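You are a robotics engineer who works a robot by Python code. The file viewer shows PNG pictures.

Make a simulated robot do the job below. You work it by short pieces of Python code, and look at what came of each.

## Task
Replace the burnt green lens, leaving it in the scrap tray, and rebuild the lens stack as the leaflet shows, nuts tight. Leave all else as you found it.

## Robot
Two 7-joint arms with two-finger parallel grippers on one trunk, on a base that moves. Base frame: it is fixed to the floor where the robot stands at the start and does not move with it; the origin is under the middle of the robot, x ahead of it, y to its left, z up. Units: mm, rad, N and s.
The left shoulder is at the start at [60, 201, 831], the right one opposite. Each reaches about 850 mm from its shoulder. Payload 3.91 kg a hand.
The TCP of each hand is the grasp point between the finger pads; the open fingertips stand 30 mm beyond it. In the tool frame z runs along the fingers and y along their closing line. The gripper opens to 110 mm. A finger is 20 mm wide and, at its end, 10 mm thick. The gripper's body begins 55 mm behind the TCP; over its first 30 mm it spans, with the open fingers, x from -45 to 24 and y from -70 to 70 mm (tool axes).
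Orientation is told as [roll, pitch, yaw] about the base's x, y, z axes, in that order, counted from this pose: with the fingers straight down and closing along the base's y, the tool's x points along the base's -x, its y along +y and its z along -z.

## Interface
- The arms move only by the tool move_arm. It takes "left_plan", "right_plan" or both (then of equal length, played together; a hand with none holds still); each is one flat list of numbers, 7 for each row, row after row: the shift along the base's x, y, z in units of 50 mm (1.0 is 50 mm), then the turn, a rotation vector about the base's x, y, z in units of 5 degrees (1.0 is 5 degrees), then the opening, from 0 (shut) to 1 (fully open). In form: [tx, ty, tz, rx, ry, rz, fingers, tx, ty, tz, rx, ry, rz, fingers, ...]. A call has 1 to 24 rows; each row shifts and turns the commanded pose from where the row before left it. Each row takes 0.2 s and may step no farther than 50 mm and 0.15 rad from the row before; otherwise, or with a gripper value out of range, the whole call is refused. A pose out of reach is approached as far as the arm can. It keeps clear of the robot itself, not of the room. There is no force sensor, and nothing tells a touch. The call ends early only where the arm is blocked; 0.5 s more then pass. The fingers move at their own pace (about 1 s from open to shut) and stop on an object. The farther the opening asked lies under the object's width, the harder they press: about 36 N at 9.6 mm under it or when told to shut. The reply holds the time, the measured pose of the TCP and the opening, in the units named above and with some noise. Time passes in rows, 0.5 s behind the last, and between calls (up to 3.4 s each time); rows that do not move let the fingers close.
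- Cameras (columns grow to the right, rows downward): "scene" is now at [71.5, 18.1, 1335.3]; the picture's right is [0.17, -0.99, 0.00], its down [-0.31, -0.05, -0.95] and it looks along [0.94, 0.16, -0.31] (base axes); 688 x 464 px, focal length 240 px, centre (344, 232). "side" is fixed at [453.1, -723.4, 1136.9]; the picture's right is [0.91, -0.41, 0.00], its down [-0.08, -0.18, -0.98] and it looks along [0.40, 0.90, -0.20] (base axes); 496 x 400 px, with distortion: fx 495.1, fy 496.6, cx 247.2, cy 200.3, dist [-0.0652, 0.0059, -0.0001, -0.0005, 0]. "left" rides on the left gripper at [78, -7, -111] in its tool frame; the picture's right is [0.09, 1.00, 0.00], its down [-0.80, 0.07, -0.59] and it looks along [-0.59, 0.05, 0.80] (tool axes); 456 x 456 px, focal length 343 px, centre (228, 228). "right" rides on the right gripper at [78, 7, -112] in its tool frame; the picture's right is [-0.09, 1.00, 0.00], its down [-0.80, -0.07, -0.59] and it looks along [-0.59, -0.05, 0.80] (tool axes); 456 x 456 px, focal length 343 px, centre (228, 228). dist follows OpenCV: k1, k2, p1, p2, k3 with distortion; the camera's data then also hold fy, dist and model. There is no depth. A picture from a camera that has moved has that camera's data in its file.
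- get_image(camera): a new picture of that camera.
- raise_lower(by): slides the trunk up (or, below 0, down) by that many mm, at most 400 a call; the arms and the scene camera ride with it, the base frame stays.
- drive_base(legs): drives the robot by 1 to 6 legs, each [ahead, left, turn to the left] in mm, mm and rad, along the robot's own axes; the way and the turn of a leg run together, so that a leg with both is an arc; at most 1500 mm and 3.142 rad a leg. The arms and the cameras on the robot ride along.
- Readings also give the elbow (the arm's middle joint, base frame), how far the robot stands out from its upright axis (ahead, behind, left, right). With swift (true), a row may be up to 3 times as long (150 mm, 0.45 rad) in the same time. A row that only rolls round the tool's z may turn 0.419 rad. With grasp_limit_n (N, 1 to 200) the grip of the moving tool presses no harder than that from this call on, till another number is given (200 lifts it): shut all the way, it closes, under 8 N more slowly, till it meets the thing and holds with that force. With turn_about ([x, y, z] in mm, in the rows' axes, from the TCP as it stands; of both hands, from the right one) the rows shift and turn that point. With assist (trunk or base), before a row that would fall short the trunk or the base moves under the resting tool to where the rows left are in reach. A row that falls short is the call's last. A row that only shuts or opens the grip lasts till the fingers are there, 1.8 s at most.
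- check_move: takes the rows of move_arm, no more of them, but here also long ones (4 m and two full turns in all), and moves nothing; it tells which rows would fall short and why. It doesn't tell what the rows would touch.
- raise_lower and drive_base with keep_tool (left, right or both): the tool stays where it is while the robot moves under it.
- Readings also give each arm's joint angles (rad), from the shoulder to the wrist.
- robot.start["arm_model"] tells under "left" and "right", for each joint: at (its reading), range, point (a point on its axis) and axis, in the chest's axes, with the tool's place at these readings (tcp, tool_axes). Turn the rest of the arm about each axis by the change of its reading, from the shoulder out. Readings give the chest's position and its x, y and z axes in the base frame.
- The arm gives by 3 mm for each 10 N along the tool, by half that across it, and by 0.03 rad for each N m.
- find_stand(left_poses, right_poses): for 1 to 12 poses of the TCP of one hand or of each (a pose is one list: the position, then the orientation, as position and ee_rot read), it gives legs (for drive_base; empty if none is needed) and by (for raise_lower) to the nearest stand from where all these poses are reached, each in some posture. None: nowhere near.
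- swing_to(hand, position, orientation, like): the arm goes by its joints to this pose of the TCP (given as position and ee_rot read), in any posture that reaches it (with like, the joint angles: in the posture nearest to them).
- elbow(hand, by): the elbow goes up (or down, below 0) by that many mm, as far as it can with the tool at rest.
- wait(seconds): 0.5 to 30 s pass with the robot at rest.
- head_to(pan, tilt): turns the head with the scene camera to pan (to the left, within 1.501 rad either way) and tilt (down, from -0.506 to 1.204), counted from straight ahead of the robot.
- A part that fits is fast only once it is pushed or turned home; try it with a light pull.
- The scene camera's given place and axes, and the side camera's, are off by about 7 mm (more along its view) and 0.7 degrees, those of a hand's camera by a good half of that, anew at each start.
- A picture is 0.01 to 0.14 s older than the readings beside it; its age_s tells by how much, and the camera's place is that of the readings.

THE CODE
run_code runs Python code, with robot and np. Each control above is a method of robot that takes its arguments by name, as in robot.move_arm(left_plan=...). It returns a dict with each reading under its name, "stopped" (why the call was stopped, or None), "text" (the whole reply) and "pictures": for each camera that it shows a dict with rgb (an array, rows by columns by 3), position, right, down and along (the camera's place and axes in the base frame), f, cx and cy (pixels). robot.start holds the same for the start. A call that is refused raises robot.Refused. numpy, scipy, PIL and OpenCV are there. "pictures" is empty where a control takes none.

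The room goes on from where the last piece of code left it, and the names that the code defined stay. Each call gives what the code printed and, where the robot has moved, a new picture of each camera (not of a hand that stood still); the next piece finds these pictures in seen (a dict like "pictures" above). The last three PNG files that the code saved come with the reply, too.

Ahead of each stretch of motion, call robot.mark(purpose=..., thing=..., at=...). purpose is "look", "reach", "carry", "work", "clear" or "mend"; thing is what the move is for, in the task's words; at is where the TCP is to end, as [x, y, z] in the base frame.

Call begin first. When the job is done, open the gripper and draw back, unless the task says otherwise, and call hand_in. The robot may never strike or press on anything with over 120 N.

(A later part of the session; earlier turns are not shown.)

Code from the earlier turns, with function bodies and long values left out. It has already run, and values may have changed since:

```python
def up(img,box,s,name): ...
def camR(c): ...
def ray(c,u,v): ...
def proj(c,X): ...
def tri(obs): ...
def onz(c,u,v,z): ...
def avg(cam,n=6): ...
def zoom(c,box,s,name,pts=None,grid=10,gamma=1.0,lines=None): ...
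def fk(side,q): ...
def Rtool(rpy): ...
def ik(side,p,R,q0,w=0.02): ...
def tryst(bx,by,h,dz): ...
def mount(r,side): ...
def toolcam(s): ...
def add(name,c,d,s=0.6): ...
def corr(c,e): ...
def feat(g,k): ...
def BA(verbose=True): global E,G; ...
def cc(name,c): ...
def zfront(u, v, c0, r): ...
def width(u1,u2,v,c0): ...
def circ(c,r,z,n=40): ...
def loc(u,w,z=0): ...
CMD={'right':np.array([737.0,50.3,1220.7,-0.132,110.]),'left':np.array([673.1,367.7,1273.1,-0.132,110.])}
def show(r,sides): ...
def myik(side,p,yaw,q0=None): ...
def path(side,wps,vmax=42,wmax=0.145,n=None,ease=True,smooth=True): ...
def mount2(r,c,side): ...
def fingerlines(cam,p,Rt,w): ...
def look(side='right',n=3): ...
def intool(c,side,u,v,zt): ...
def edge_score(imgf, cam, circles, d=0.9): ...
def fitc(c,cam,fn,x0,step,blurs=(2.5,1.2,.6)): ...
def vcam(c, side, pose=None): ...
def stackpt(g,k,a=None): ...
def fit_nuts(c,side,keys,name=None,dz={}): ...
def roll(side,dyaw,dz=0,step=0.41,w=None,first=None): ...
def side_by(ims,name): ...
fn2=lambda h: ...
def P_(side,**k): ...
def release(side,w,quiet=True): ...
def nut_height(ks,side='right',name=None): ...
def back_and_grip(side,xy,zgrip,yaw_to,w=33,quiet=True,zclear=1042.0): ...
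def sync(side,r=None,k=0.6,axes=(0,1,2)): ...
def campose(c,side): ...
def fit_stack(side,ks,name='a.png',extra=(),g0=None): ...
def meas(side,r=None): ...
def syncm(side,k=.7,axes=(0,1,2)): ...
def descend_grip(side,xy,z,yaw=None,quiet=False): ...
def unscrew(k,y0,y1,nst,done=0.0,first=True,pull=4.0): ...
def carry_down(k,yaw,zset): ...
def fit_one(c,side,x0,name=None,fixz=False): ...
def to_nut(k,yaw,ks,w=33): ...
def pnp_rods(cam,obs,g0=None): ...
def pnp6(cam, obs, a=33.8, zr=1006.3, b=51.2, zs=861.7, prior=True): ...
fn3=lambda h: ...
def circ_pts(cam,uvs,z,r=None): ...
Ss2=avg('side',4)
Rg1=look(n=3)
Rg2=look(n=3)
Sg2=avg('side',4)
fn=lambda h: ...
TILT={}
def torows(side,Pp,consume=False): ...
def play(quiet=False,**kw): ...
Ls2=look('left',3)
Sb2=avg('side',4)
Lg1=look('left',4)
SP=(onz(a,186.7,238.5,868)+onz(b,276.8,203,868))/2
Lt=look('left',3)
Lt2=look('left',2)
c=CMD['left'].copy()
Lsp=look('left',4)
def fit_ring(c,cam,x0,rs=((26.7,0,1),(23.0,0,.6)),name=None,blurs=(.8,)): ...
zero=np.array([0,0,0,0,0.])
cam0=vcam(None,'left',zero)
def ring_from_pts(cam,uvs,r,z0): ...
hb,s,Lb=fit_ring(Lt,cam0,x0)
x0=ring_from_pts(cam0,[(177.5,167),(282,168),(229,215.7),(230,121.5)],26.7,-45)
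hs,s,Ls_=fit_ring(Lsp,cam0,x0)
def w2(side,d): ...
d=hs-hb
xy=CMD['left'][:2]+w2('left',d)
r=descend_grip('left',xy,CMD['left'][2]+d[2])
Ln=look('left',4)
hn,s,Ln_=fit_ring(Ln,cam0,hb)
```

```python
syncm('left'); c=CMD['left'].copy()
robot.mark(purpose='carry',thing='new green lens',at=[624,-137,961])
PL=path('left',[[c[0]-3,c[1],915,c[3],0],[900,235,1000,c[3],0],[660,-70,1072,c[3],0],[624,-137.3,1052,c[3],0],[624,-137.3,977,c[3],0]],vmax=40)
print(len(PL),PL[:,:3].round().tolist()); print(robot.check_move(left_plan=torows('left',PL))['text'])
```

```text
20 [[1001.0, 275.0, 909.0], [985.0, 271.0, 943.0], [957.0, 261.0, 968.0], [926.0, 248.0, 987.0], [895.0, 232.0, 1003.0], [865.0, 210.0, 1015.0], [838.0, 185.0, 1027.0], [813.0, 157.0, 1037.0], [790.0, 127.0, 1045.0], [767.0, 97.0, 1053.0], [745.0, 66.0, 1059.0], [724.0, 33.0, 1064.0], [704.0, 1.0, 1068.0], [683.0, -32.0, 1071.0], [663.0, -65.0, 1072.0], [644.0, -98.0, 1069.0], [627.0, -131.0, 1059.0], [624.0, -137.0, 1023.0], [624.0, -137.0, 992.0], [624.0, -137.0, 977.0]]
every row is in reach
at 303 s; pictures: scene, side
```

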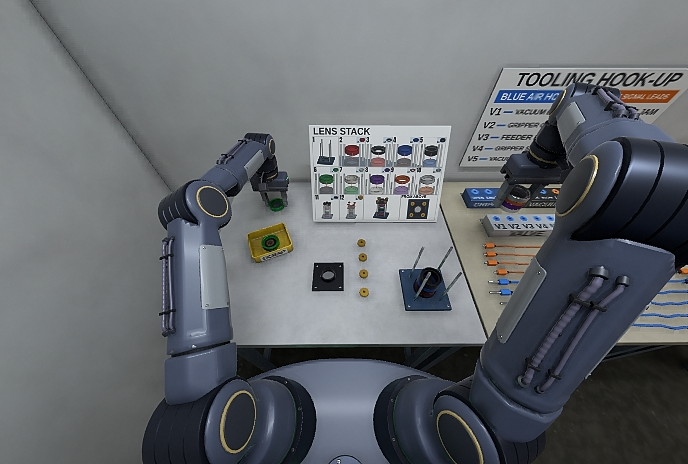

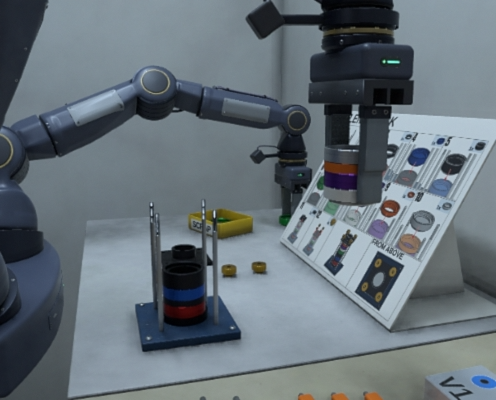

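```python
PL=np.vstack([PL[:16],[[631,-124,1064,c[3],0],[624.5,-136,1053,c[3],0],[624,-137.3,1026,c[3],0],[624,-137.3,993,c[3],0],[624,-137.3,977,c[3],0]]])
r=play(left=PL); syncm('left')
Lh=look('left',4); Sh=avg('side',4)
zoom(Lh,(80,10,400,290),4,'a.png',gamma=.7,grid=20)
zoom(Sh,(145,220,225,310),11,'b.png',gamma=.55)
```

```text
t=308.0 left pos [ 624.1 -137.9  978.4] err [ 0.1 -0.6  1.4] tilt -0.001 -0.002 yaw -0.128 dyaw -0.003 w 52.8 q [-0.799, 1.018, 0.36, 1.222, -0.499, 1.295, 1.269]
at 308 s; pictures: scene, left, side, a.png, b.png
```

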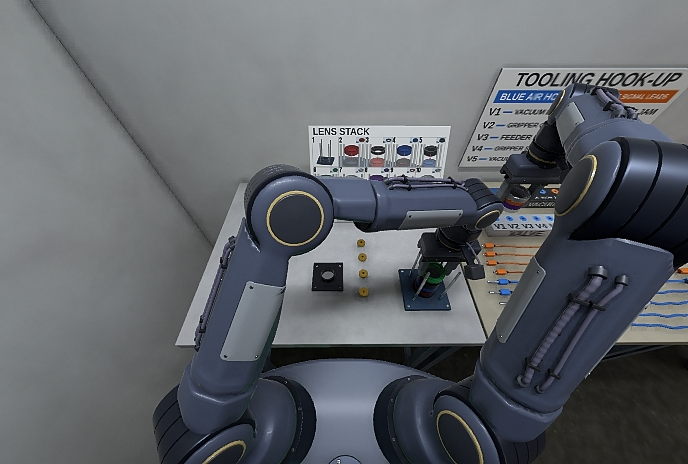

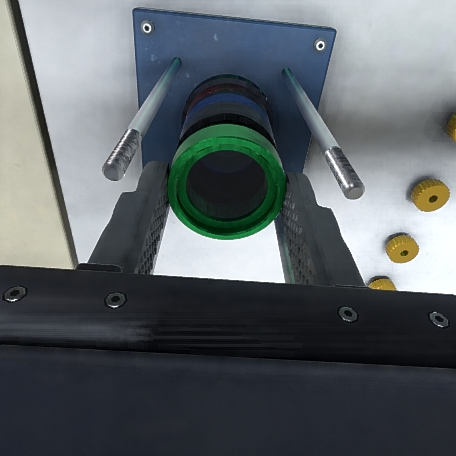

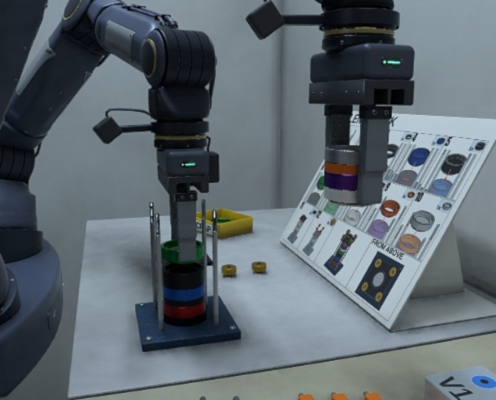

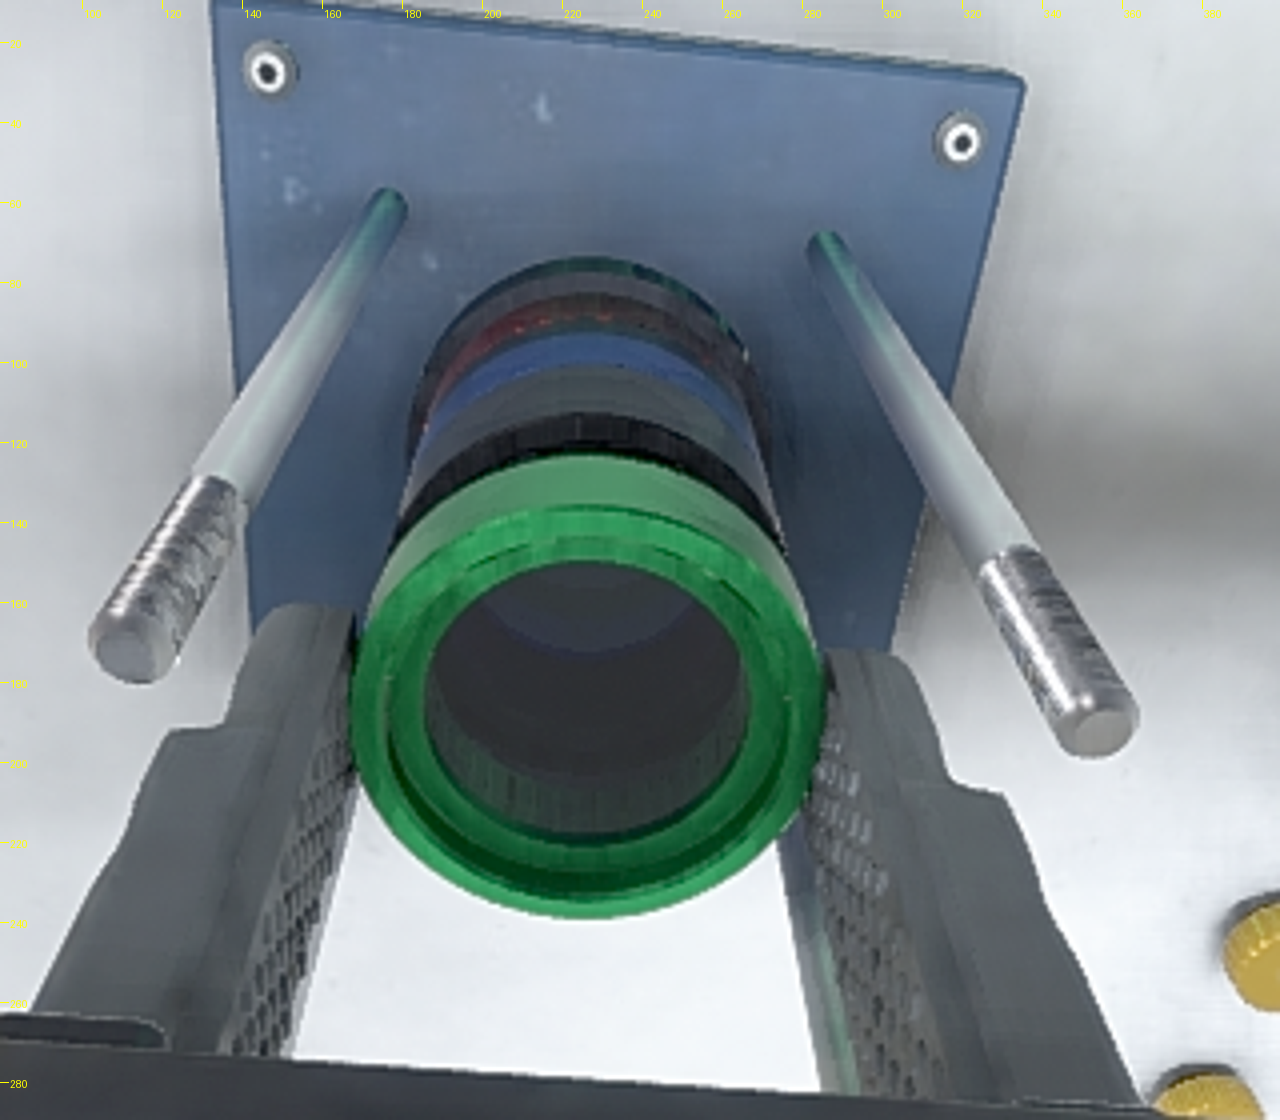

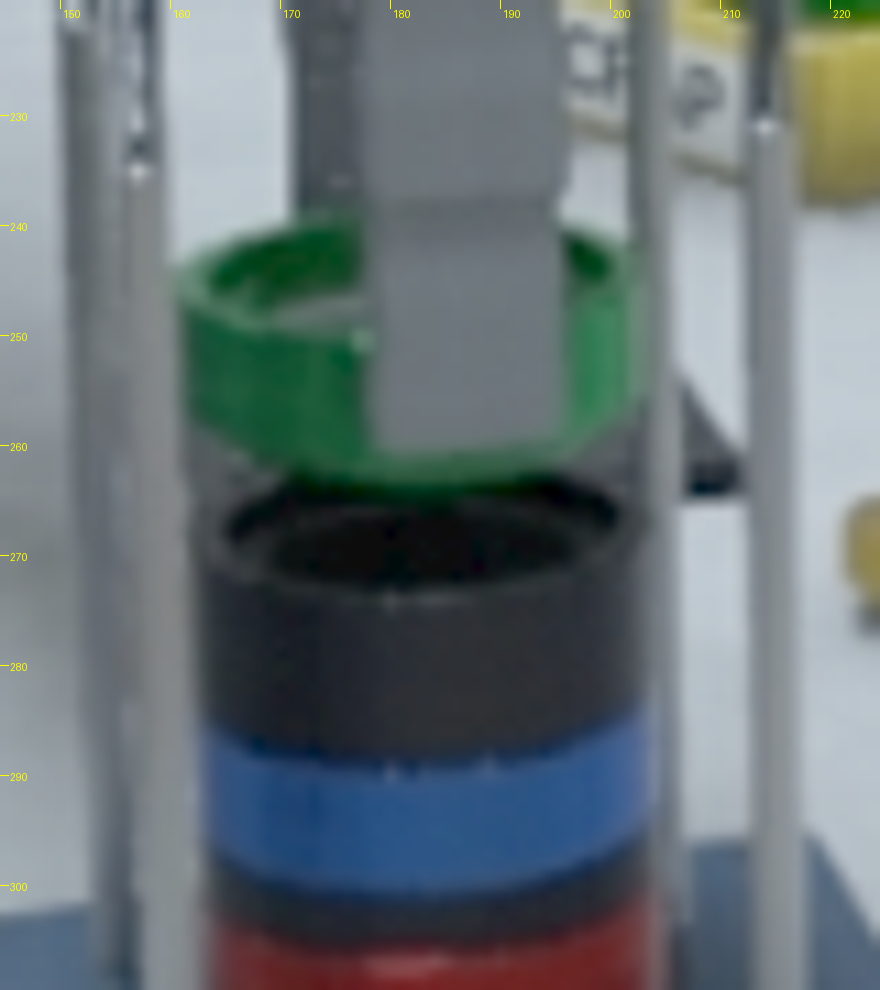

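```python
ref=dict(rNR=(91.3,207),rNL=(376.5,228.7),sNR=(138,28.7),sNL=(326,47))
now=dict(rNR=(112,173),rNL=(352.5,192.5),sNR=(146.5,27.5),sNL=(319.7,45))
xa,ea,axa=pnp6(cam0,ref) if False else (None,None,None)
def pnp_rel(cam,obs,z0):
    # stack pose in the hand's level frame (origin TCP, yaw 0)
    Gs=G.copy(); G[0],G[1],G[2]=0,0,0
    c2=dict(cam); c2['position']=cam['position']+[0,0,z0]
    x,e,ax=pnp6(c2,obs); G[:]=Gs
    return x,e,(lambda z:ax(z)-[0,0,z0])
for nme,o,z0 in (('ref',ref,960),('now',now,978)):
    x,e,ax=pnp_rel(cam0,o,z0); print(nme,x.round(4).tolist(),e.round(1),'axis at 926:',ax(926))
hn,s,_=fit_ring(Lh,cam0,hn); print('in hand',hn,'burnt',hb)
x,e,ax=pnp_rel(cam0,now,978); a=ax(926)
zoom(Lh,(160,70,300,200),9,'a.png',gamma=.55,lines=[proj(cam0,circ(a[:2],26.7,a[2],100)[28:73]),proj(cam0,circ(hn[:2],26.7,hn[2]-14.3,100)[28:73])])
```

```text
ref [0.3042, 0.0602, -2.1839, -0.0024, -0.0031, 0.0034] [-0.2  0.4  0.  -0.6  0.3 -0.4  0.1  0.6 -0.4  0.4] axis at 926: [  0.03  -0.19 -36.18]
now [1.1553, -0.1487, -2.3065, -0.0009, 0.0036, -0.0011] [ 0.1  0.1  0.  -0.1 -0.1 -0.1 -0.1  0.1  0.5 -0.1] axis at 926: [  1.25   0.14 -54.31]
in hand [ -0.45   0.22 -22.91] burnt [ -0.43   0.3  -21.77]
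at 308 s; pictures: a.png
```

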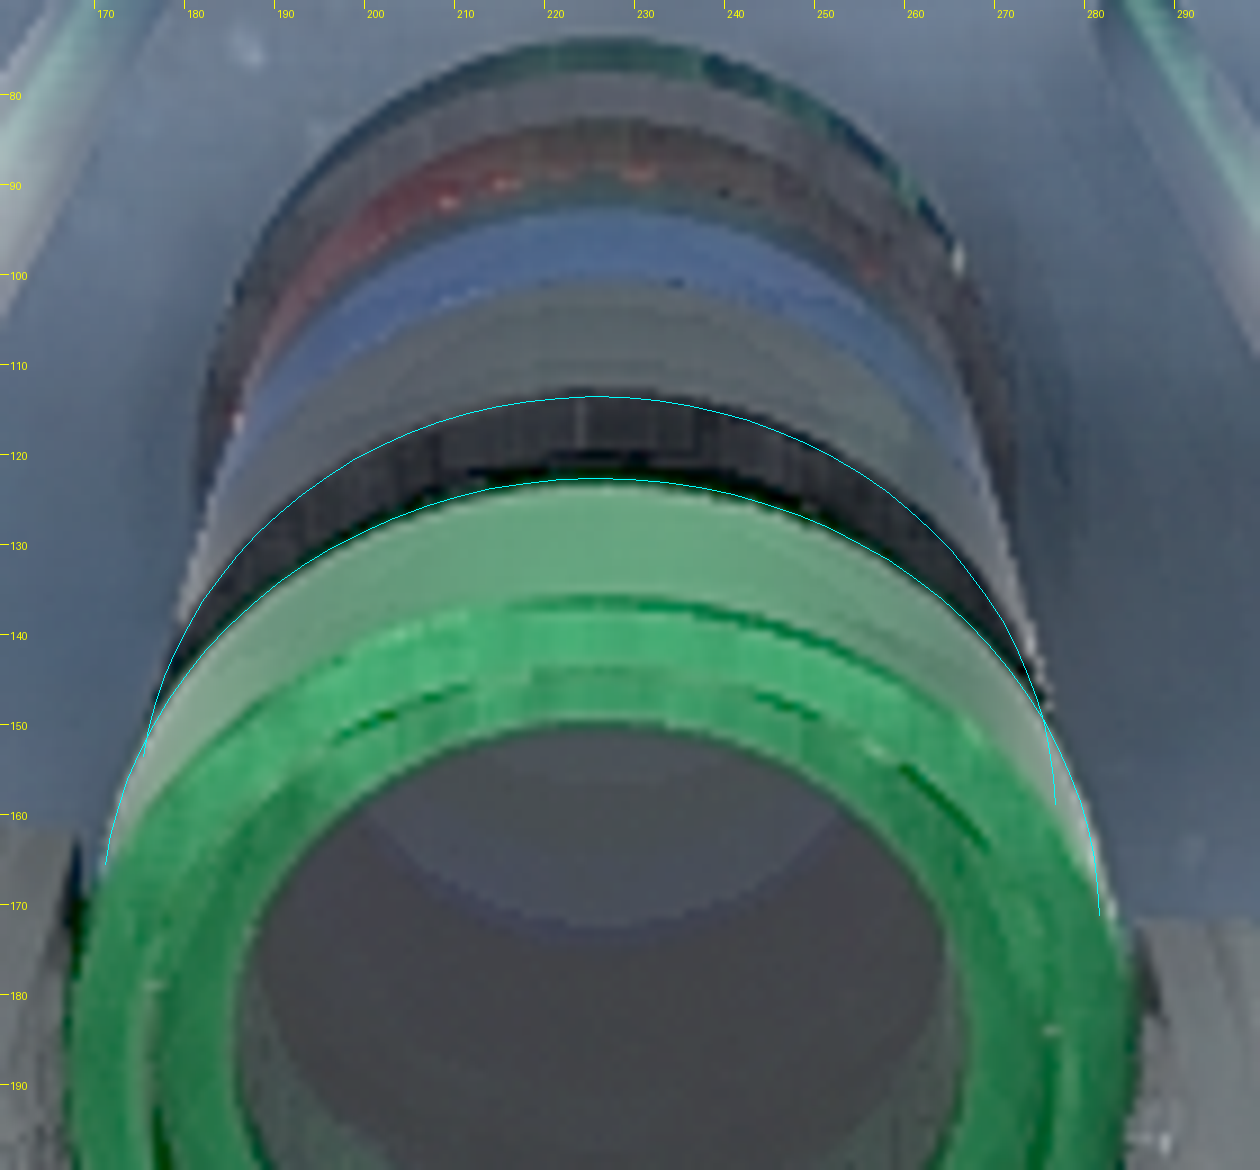

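```python
xy=CMD['left'][:2]+w2('left',[1.1,-0.1]); z0=CMD['left'][2]
r=play(left=[P_('left',xy=xy,z=z0-d) for d in (6,10.5,13,15,17,19.5)])
print(meas('left'),z0)
Lh2=look('left',4); Sh2=avg('side',4)
side_by([zoom(c,(80,10,400,260),2.3,None,gamma=.7,grid=20) for c in (Lg1,Lh2)],'a.png')
side_by([zoom(c,(150,235,215,310),10,None,gamma=.55) for c in (Sb2,Sh2)],'b.png')
```

```text
t=309.5 left pos [ 624.6 -136.9  963.8] err [0.  0.6 5.3] tilt 0.001 -0.002 yaw -0.128 dyaw -0.003 w 52.8 q [-0.796, 1.038, 0.347, 1.236, -0.506, 1.258, 1.272] 
[ 625.   -137.55  962.9 ] 978.015
at 310 s; pictures: scene, left, side, a.png, b.png
```

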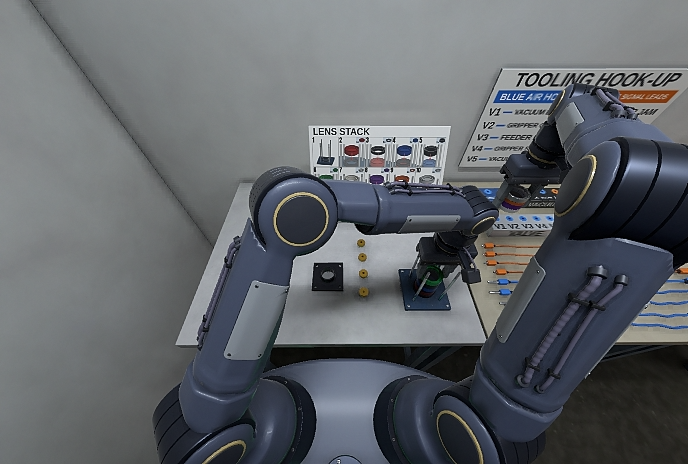

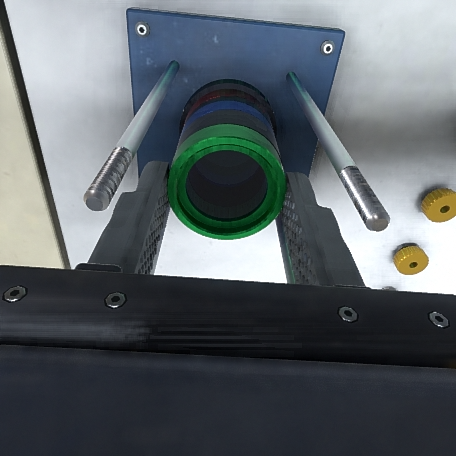

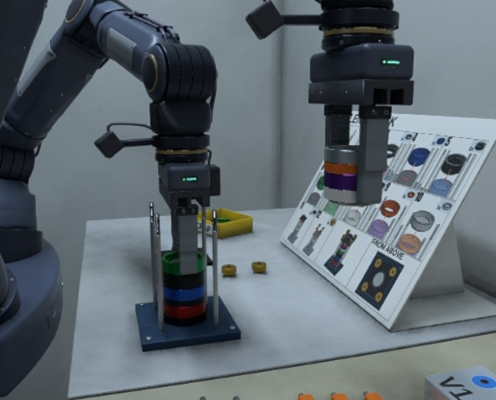

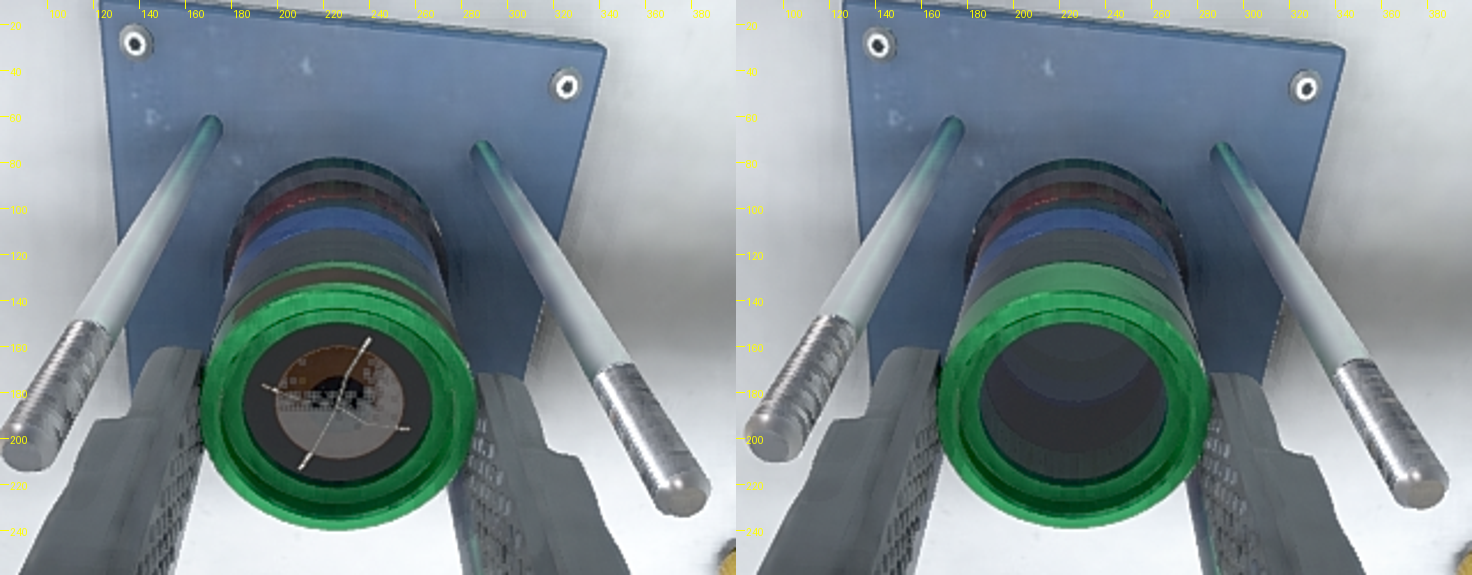

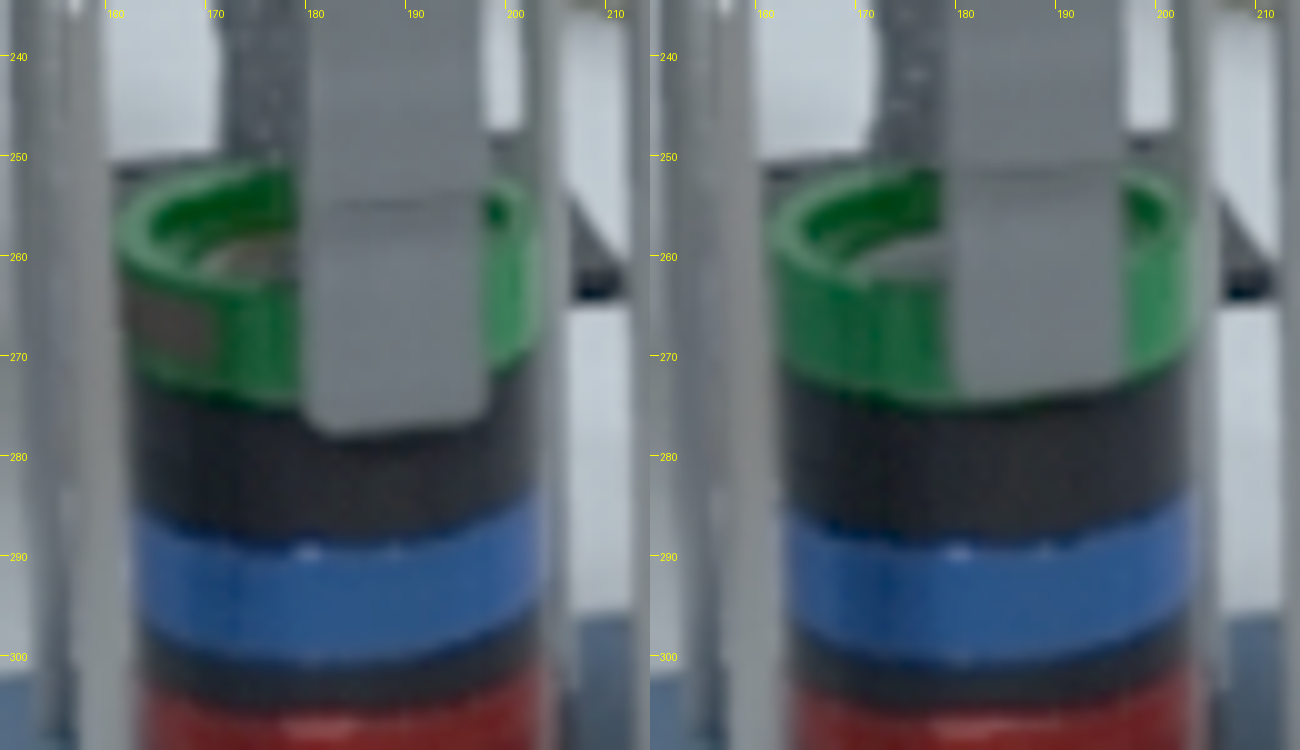

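```python
robot.mark(purpose='clear',thing='new green lens',at=[690,350,1130])
r=play(left=[P_('left',dz=2.5),P_('left',dz=2.5,w=67)])
if r['left_width']<64: robot.wait(seconds=.5)
Lrel=look('left',3); c=CMD['left'].copy()
PL=path('left',[[c[0],c[1],1042,c[3],67],[c[0]+4,c[1]+30,1068,c[3],67],[690,350,1130,c[3],67]],vmax=42)
syncm('right'); c=CMD['right'].copy()
PR=path('right',[[650,-190,1074,c[3],0],[625,-141,1062,c[3],0],[622.8,-136.8,1046,c[3],0],[622.8,-136.8,987,c[3],0]],vmax=34)
PR=np.vstack([[c]*5,PR]); N=max(len(PR),len(PL)); print(len(PR),len(PL))
PLf=np.vstack([PL]+[PL[-1:]]*(N-len(PL))); PRf=np.vstack([PR]+[PR[-1:]]*(N-len(PR)))
print(np.linalg.norm(PRf[:,:2]-PLf[:,:2],axis=1).round()); print(PRf[:,:3].round().tolist())
print(robot.check_move(right_plan=torows('right',PRf),left_plan=torows('left',PLf))['text'])
side_by([zoom(c,(140,70,320,250),4,None,gamma=.7,grid=20) for c in (Ls2,Lrel)],'a.png')
```

```text
t=311.0 left pos [ 625.9 -137.1  960.8] err [ 1.3  0.4 -0.2] tilt 0.001 -0.002 yaw -0.128 dyaw -0.003 w 66.5 q [-0.792, 1.038, 0.347, 1.241, -0.506, 1.253, 1.271] 
16 16
[230. 230. 240. 271. 305. 324. 331. 339. 349. 360. 372. 386. 405. 443. 475. 491.]
[[731.0, -341.0, 1079.0], [731.0, -341.0, 1079.0], [731.0, -341.0, 1079.0], [731.0, -341.0, 1079.0], [731.0, -341.0, 1079.0], [722.0, -326.0, 1079.0], [707.0, -299.0, 1079.0], [693.0, -271.0, 1078.0], [678.0, -244.0, 1077.0], [664.0, -216.0, 1076.0], [649.0, -188.0, 1074.0], [635.0, -161.0, 1070.0], [624.0, -138.0, 1055.0], [623.0, -137.0, 1024.0], [623.0, -137.0, 999.0], [623.0, -137.0, 987.0]]
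every row is in reach
at 311 s; pictures: scene, left, side, a.png
```

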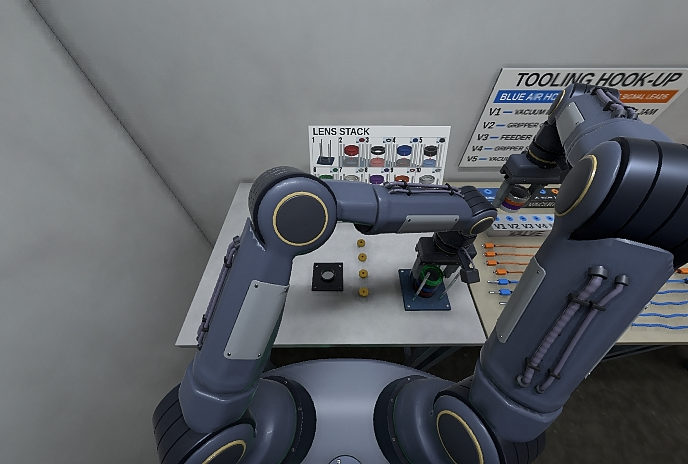

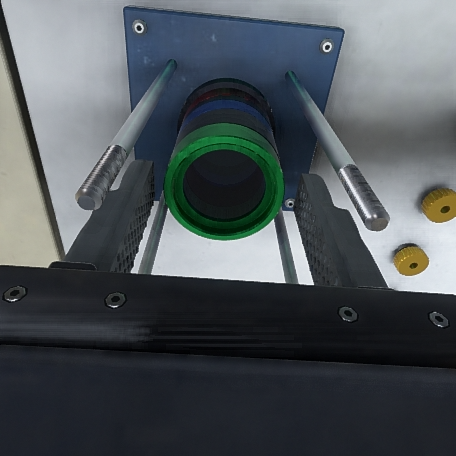

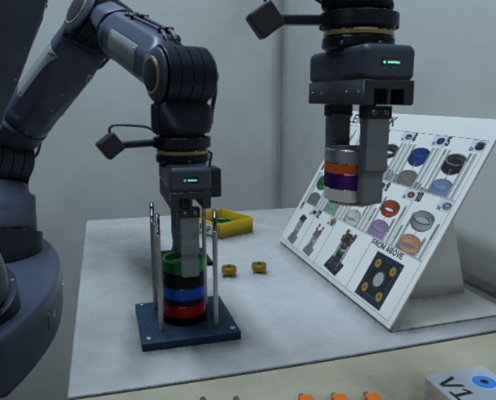

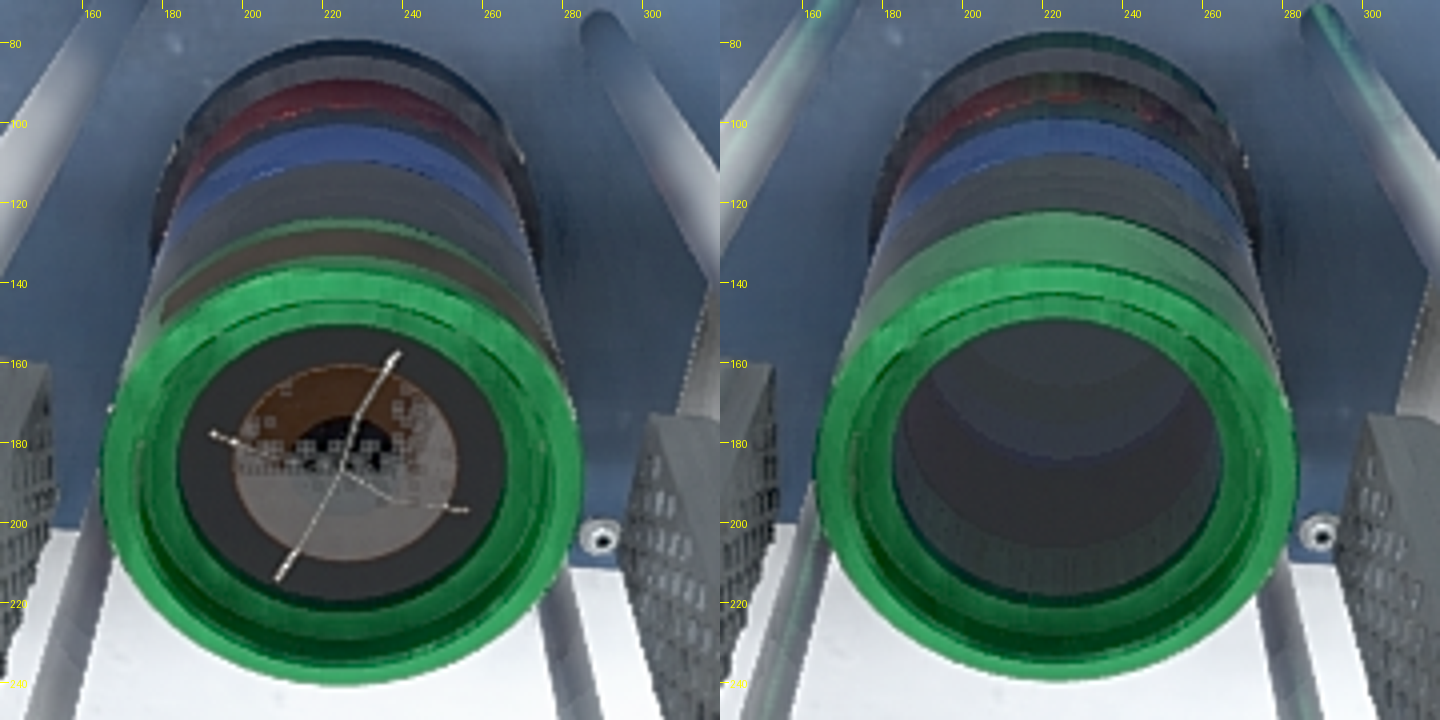

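```python
robot.mark(purpose='carry',thing='white, purple, orange and grey rings',at=[622.8,-136.8,973])
r=play(left=PL,right=PR); syncm('right'); syncm('left')
Rh=look('right',4); Sh=avg('side',4)
zoom(Rg2,(80,10,400,260),4,'a.png',gamma=.7,grid=20)
zoom(Rh,(80,10,400,260),4,'b.png',gamma=.7,grid=20)
side_by([zoom(c,(150,200,215,290),10,None,gamma=.6) for c in (Sg2,Sh)],'c.png')
```

```text
t=315.4 left pos [ 690.4  352.3 1131.8] err [0.4 2.3 1.8] tilt -0.001 0.000 yaw -0.128 dyaw -0.003 w 66.5 q [-0.028, -0.044, 0.094, 1.698, -0.342, 1.532, 0.143] 
t=315.4 right pos [ 620.  -135.4  987.4] err [-2.8  1.4  0.4] tilt -0.003 0.001 yaw -0.128 dyaw -0.004 w 53.7 q [-0.99, 0.166, -0.935, 2.075, -0.258, 1.004, 0.202]
at 315 s; pictures: scene, right, left, side, a.png, b.png, c.png
```

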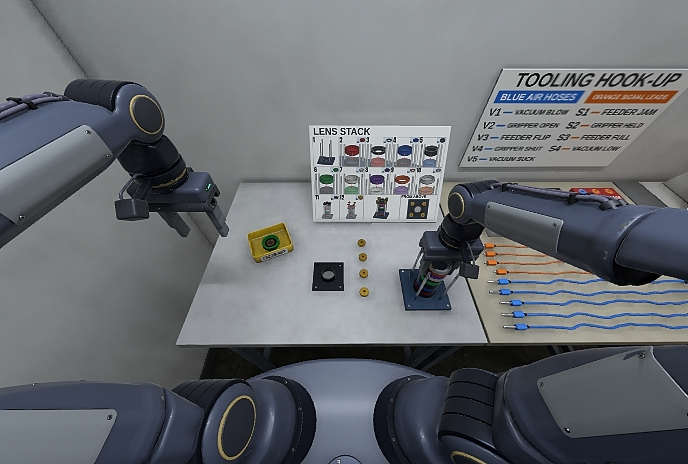

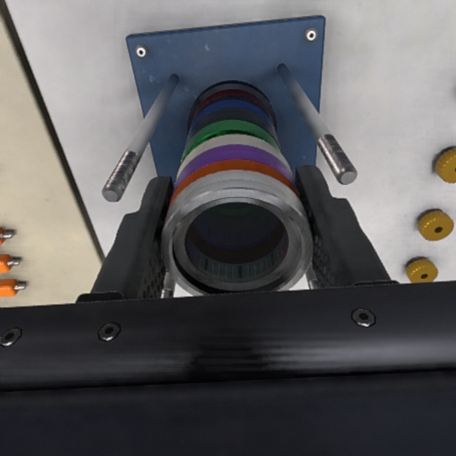

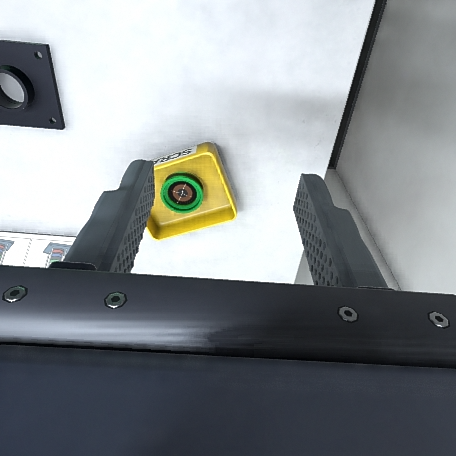

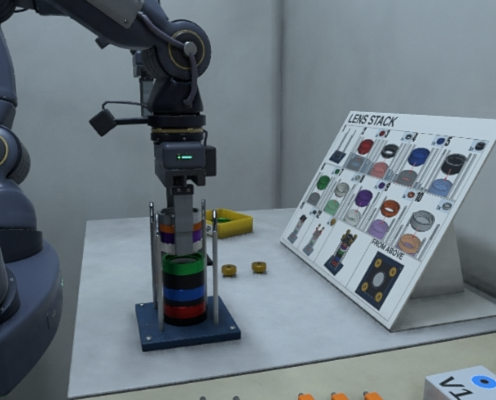

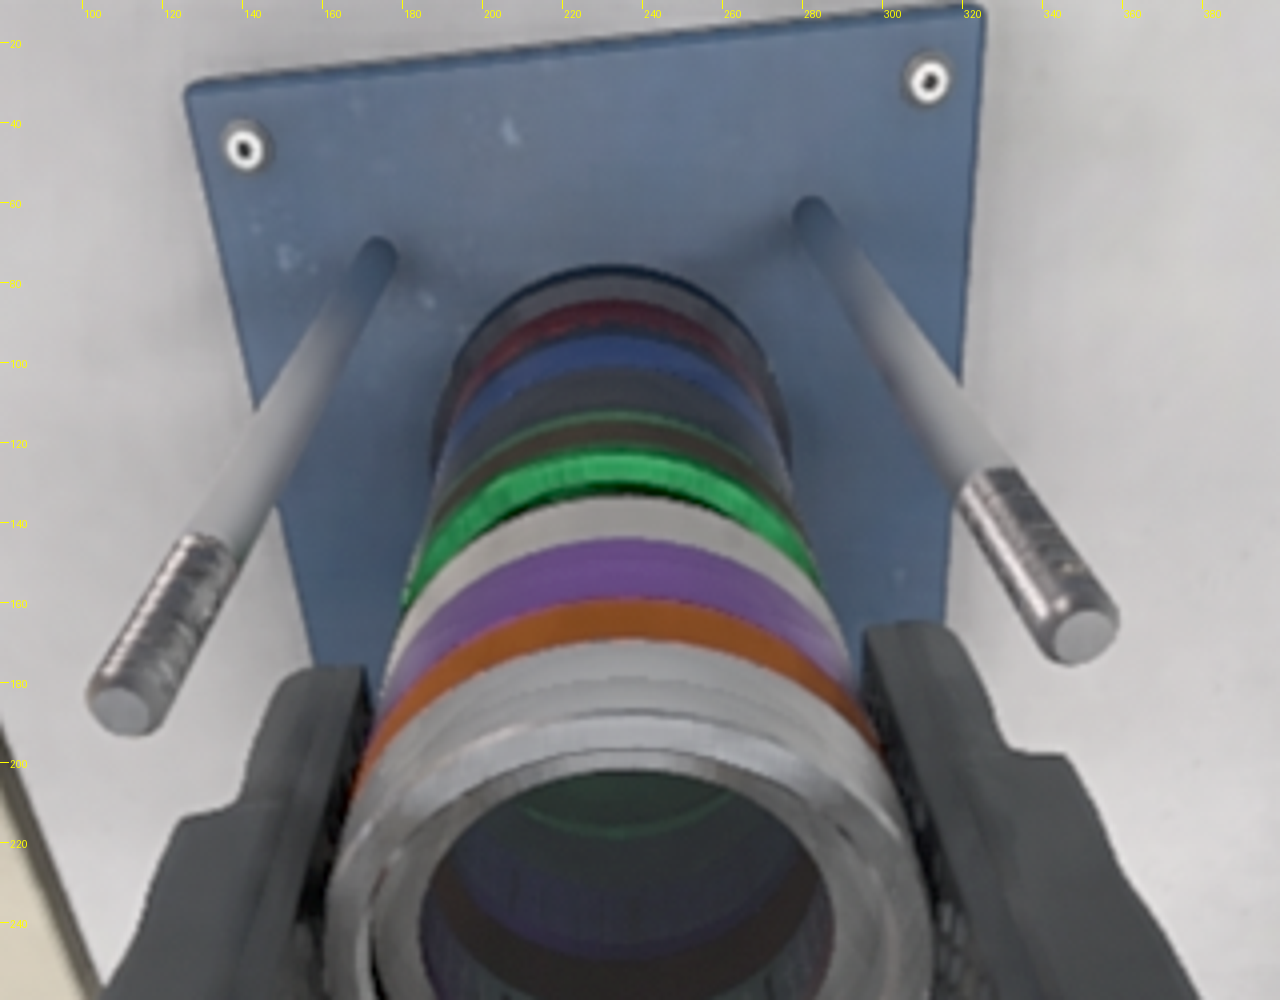

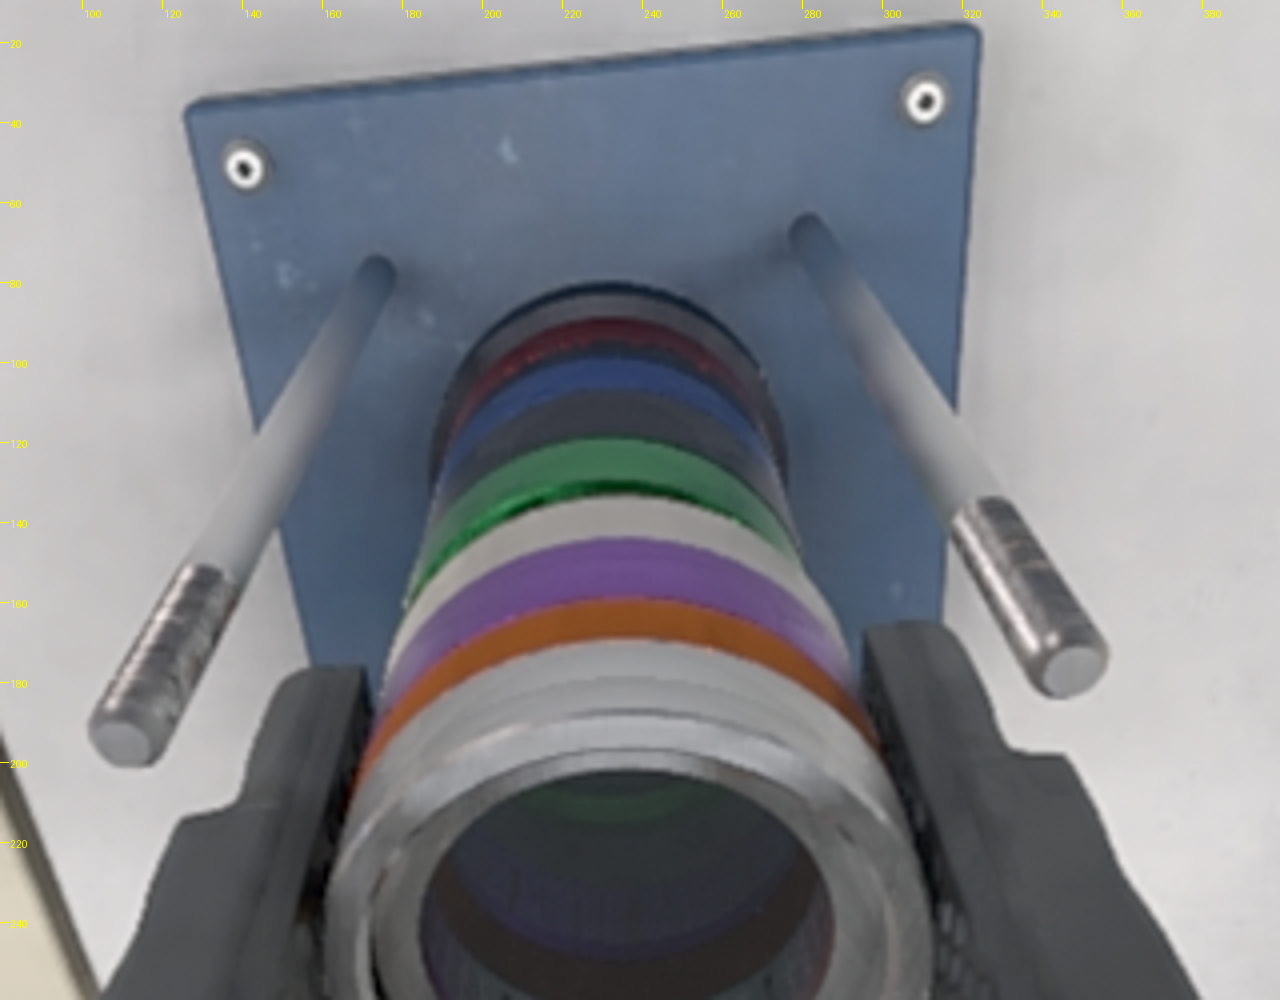

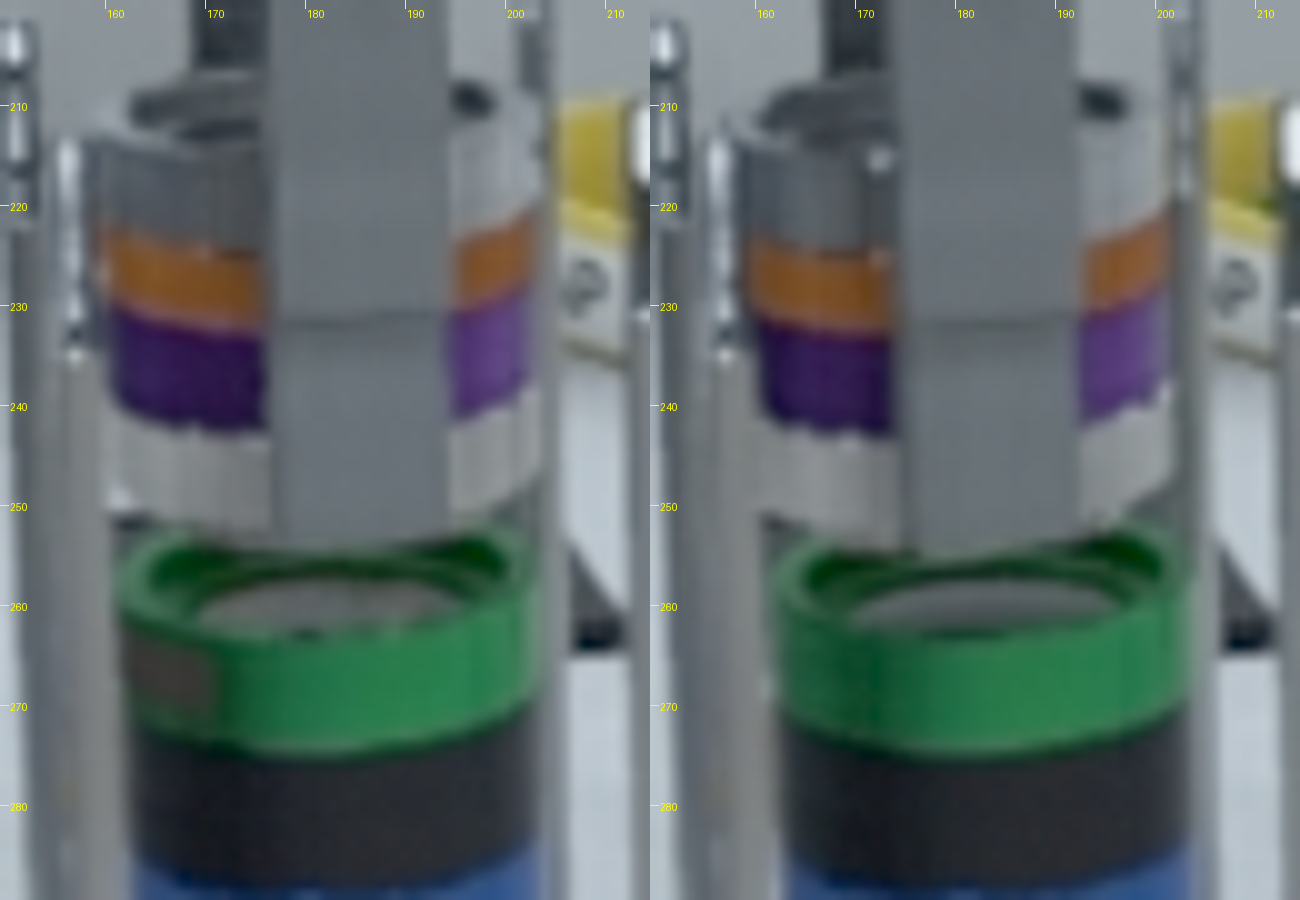

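```python
camR0=vcam(None,'right',zero)
refR=dict(rNR=(109.7,187),rNL=(350.7,168.5),sNR=(140.5,46.5),sNL=(311.7,29.7))
nowR=dict(rNR=(110,195),rNL=(347.7,177),sNR=(140.5,51.3),sNL=(311,34.7))
seatR=dict(rNR=(94.7,213.3),rNL=(363.5,193.7),sNR=(135.3,51.7),sNL=(316,34))
for nme,o,z0 in (('lifted',refR,987),('now',nowR,987),('before grip',seatR,973)):
    x,e,ax=pnp_rel(camR0,o,z0); print(nme,x.round(4).tolist(),e.round(1),'axis at 940.5:',ax(940.5))
def arcfit(c,cam,z,x0,r=26.7,sl=slice(30,71)):
    fn=lambda h:[(circ(h[:2],r,z,100)[sl],1)]
    h,s=fitc(c,cam,fn,x0,[.6,.6],blurs=(.9,)); return h,s,proj(cam,fn(h)[0][0])
x,e,ax=pnp_rel(camR0,nowR,987); a=ax(926)
hg,s,l1=arcfit(Rh,camR0,a[2],a[:2]); print('green bottom edge',hg,s)
x,e,ax2=pnp_rel(camR0,seatR,973); zw=ax2(940.5)[2]
hw,s,l2=arcfit(Rh,camR0,zw,[0,0]); print('white bottom edge',hw,s,zw)
zoom(Rh,(160,80,310,200),8,'a.png',gamma=.7,lines=[l1,l2])
```

```text
lifted [1.356, -0.11, 0.9214, 0.0004, 0.0038, -0.0007] [ 0.2  0.  -0.1 -0.1 -0.5 -0.   0.3  0.1  0.5 -0.1] axis at 940.5: [  1.4    0.14 -45.58]
now [3.8124, -0.6808, 1.154, 0.0008, 0.0047, -0.0011] [ 0.1  0.   0.  -0.  -0.4 -0.   0.1  0.1  0.6 -0.1] axis at 940.5: [  3.88  -0.37 -45.35]
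before grip [1.916, -0.6495, -0.2833, 0.0009, 0.0048, -0.0022] [ 0.1  0.1  0.  -0.  -0.2 -0.2 -0.1  0.1  0.6 -0.3] axis at 940.5: [  2.06  -0.33 -32.78]
green bottom edge [ 4.   -1.11] 0.5938642104325768
white bottom edge [-0.3  -0.03] 0.6252539750196368 -32.782409700945664
at 315 s; pictures: a.png
```

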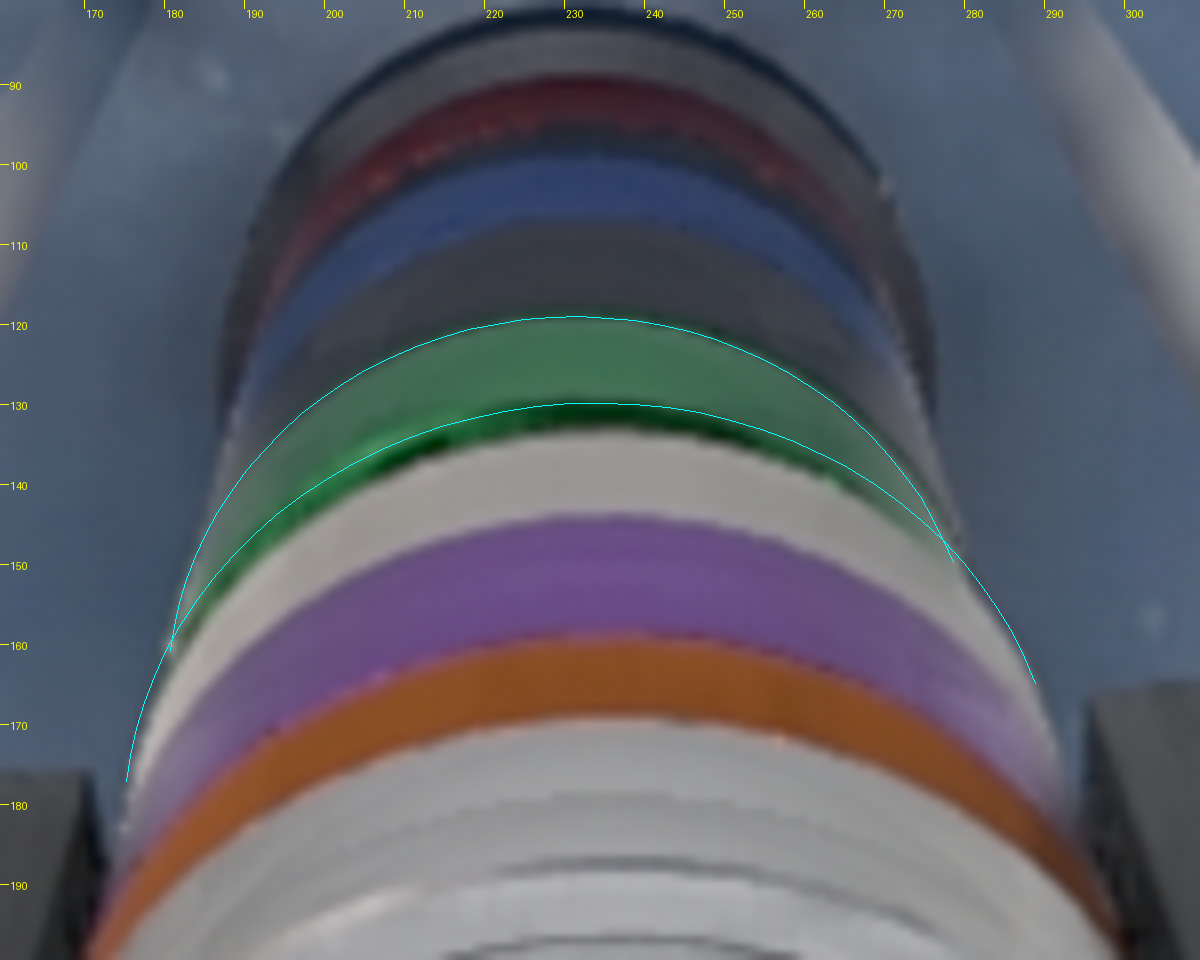

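```python
xy=CMD['right'][:2]+w2('right',[2.7,-0.9]); z0=CMD['right'][2]
r=play(right=[P_('right',xy=xy,z=z0-d) for d in (2,5,8,10.5,13,15.5)])
print(meas('right'),z0)
Rh2=look('right',4); Sh2=avg('side',4)
side_by([zoom(c,(80,10,400,300),2.3,None,gamma=.7,grid=20) for c in (Rg1,Rh2)],'a.png')
side_by([zoom(c,(150,210,215,300),10,None,gamma=.6) for c in (Ss2,Sh2)],'b.png')
```

```text
t=316.9 right pos [ 624.1 -136.4  973. ] err [1.  0.8 1.6] tilt -0.003 0.001 yaw -0.128 dyaw -0.006 w 53.7 q [-0.972, 0.227, -0.963, 2.084, -0.206, 0.946, 0.143] 
[ 623.95 -136.85  973.3 ] 986.895
at 317 s; pictures: scene, right, side, a.png, b.png
```

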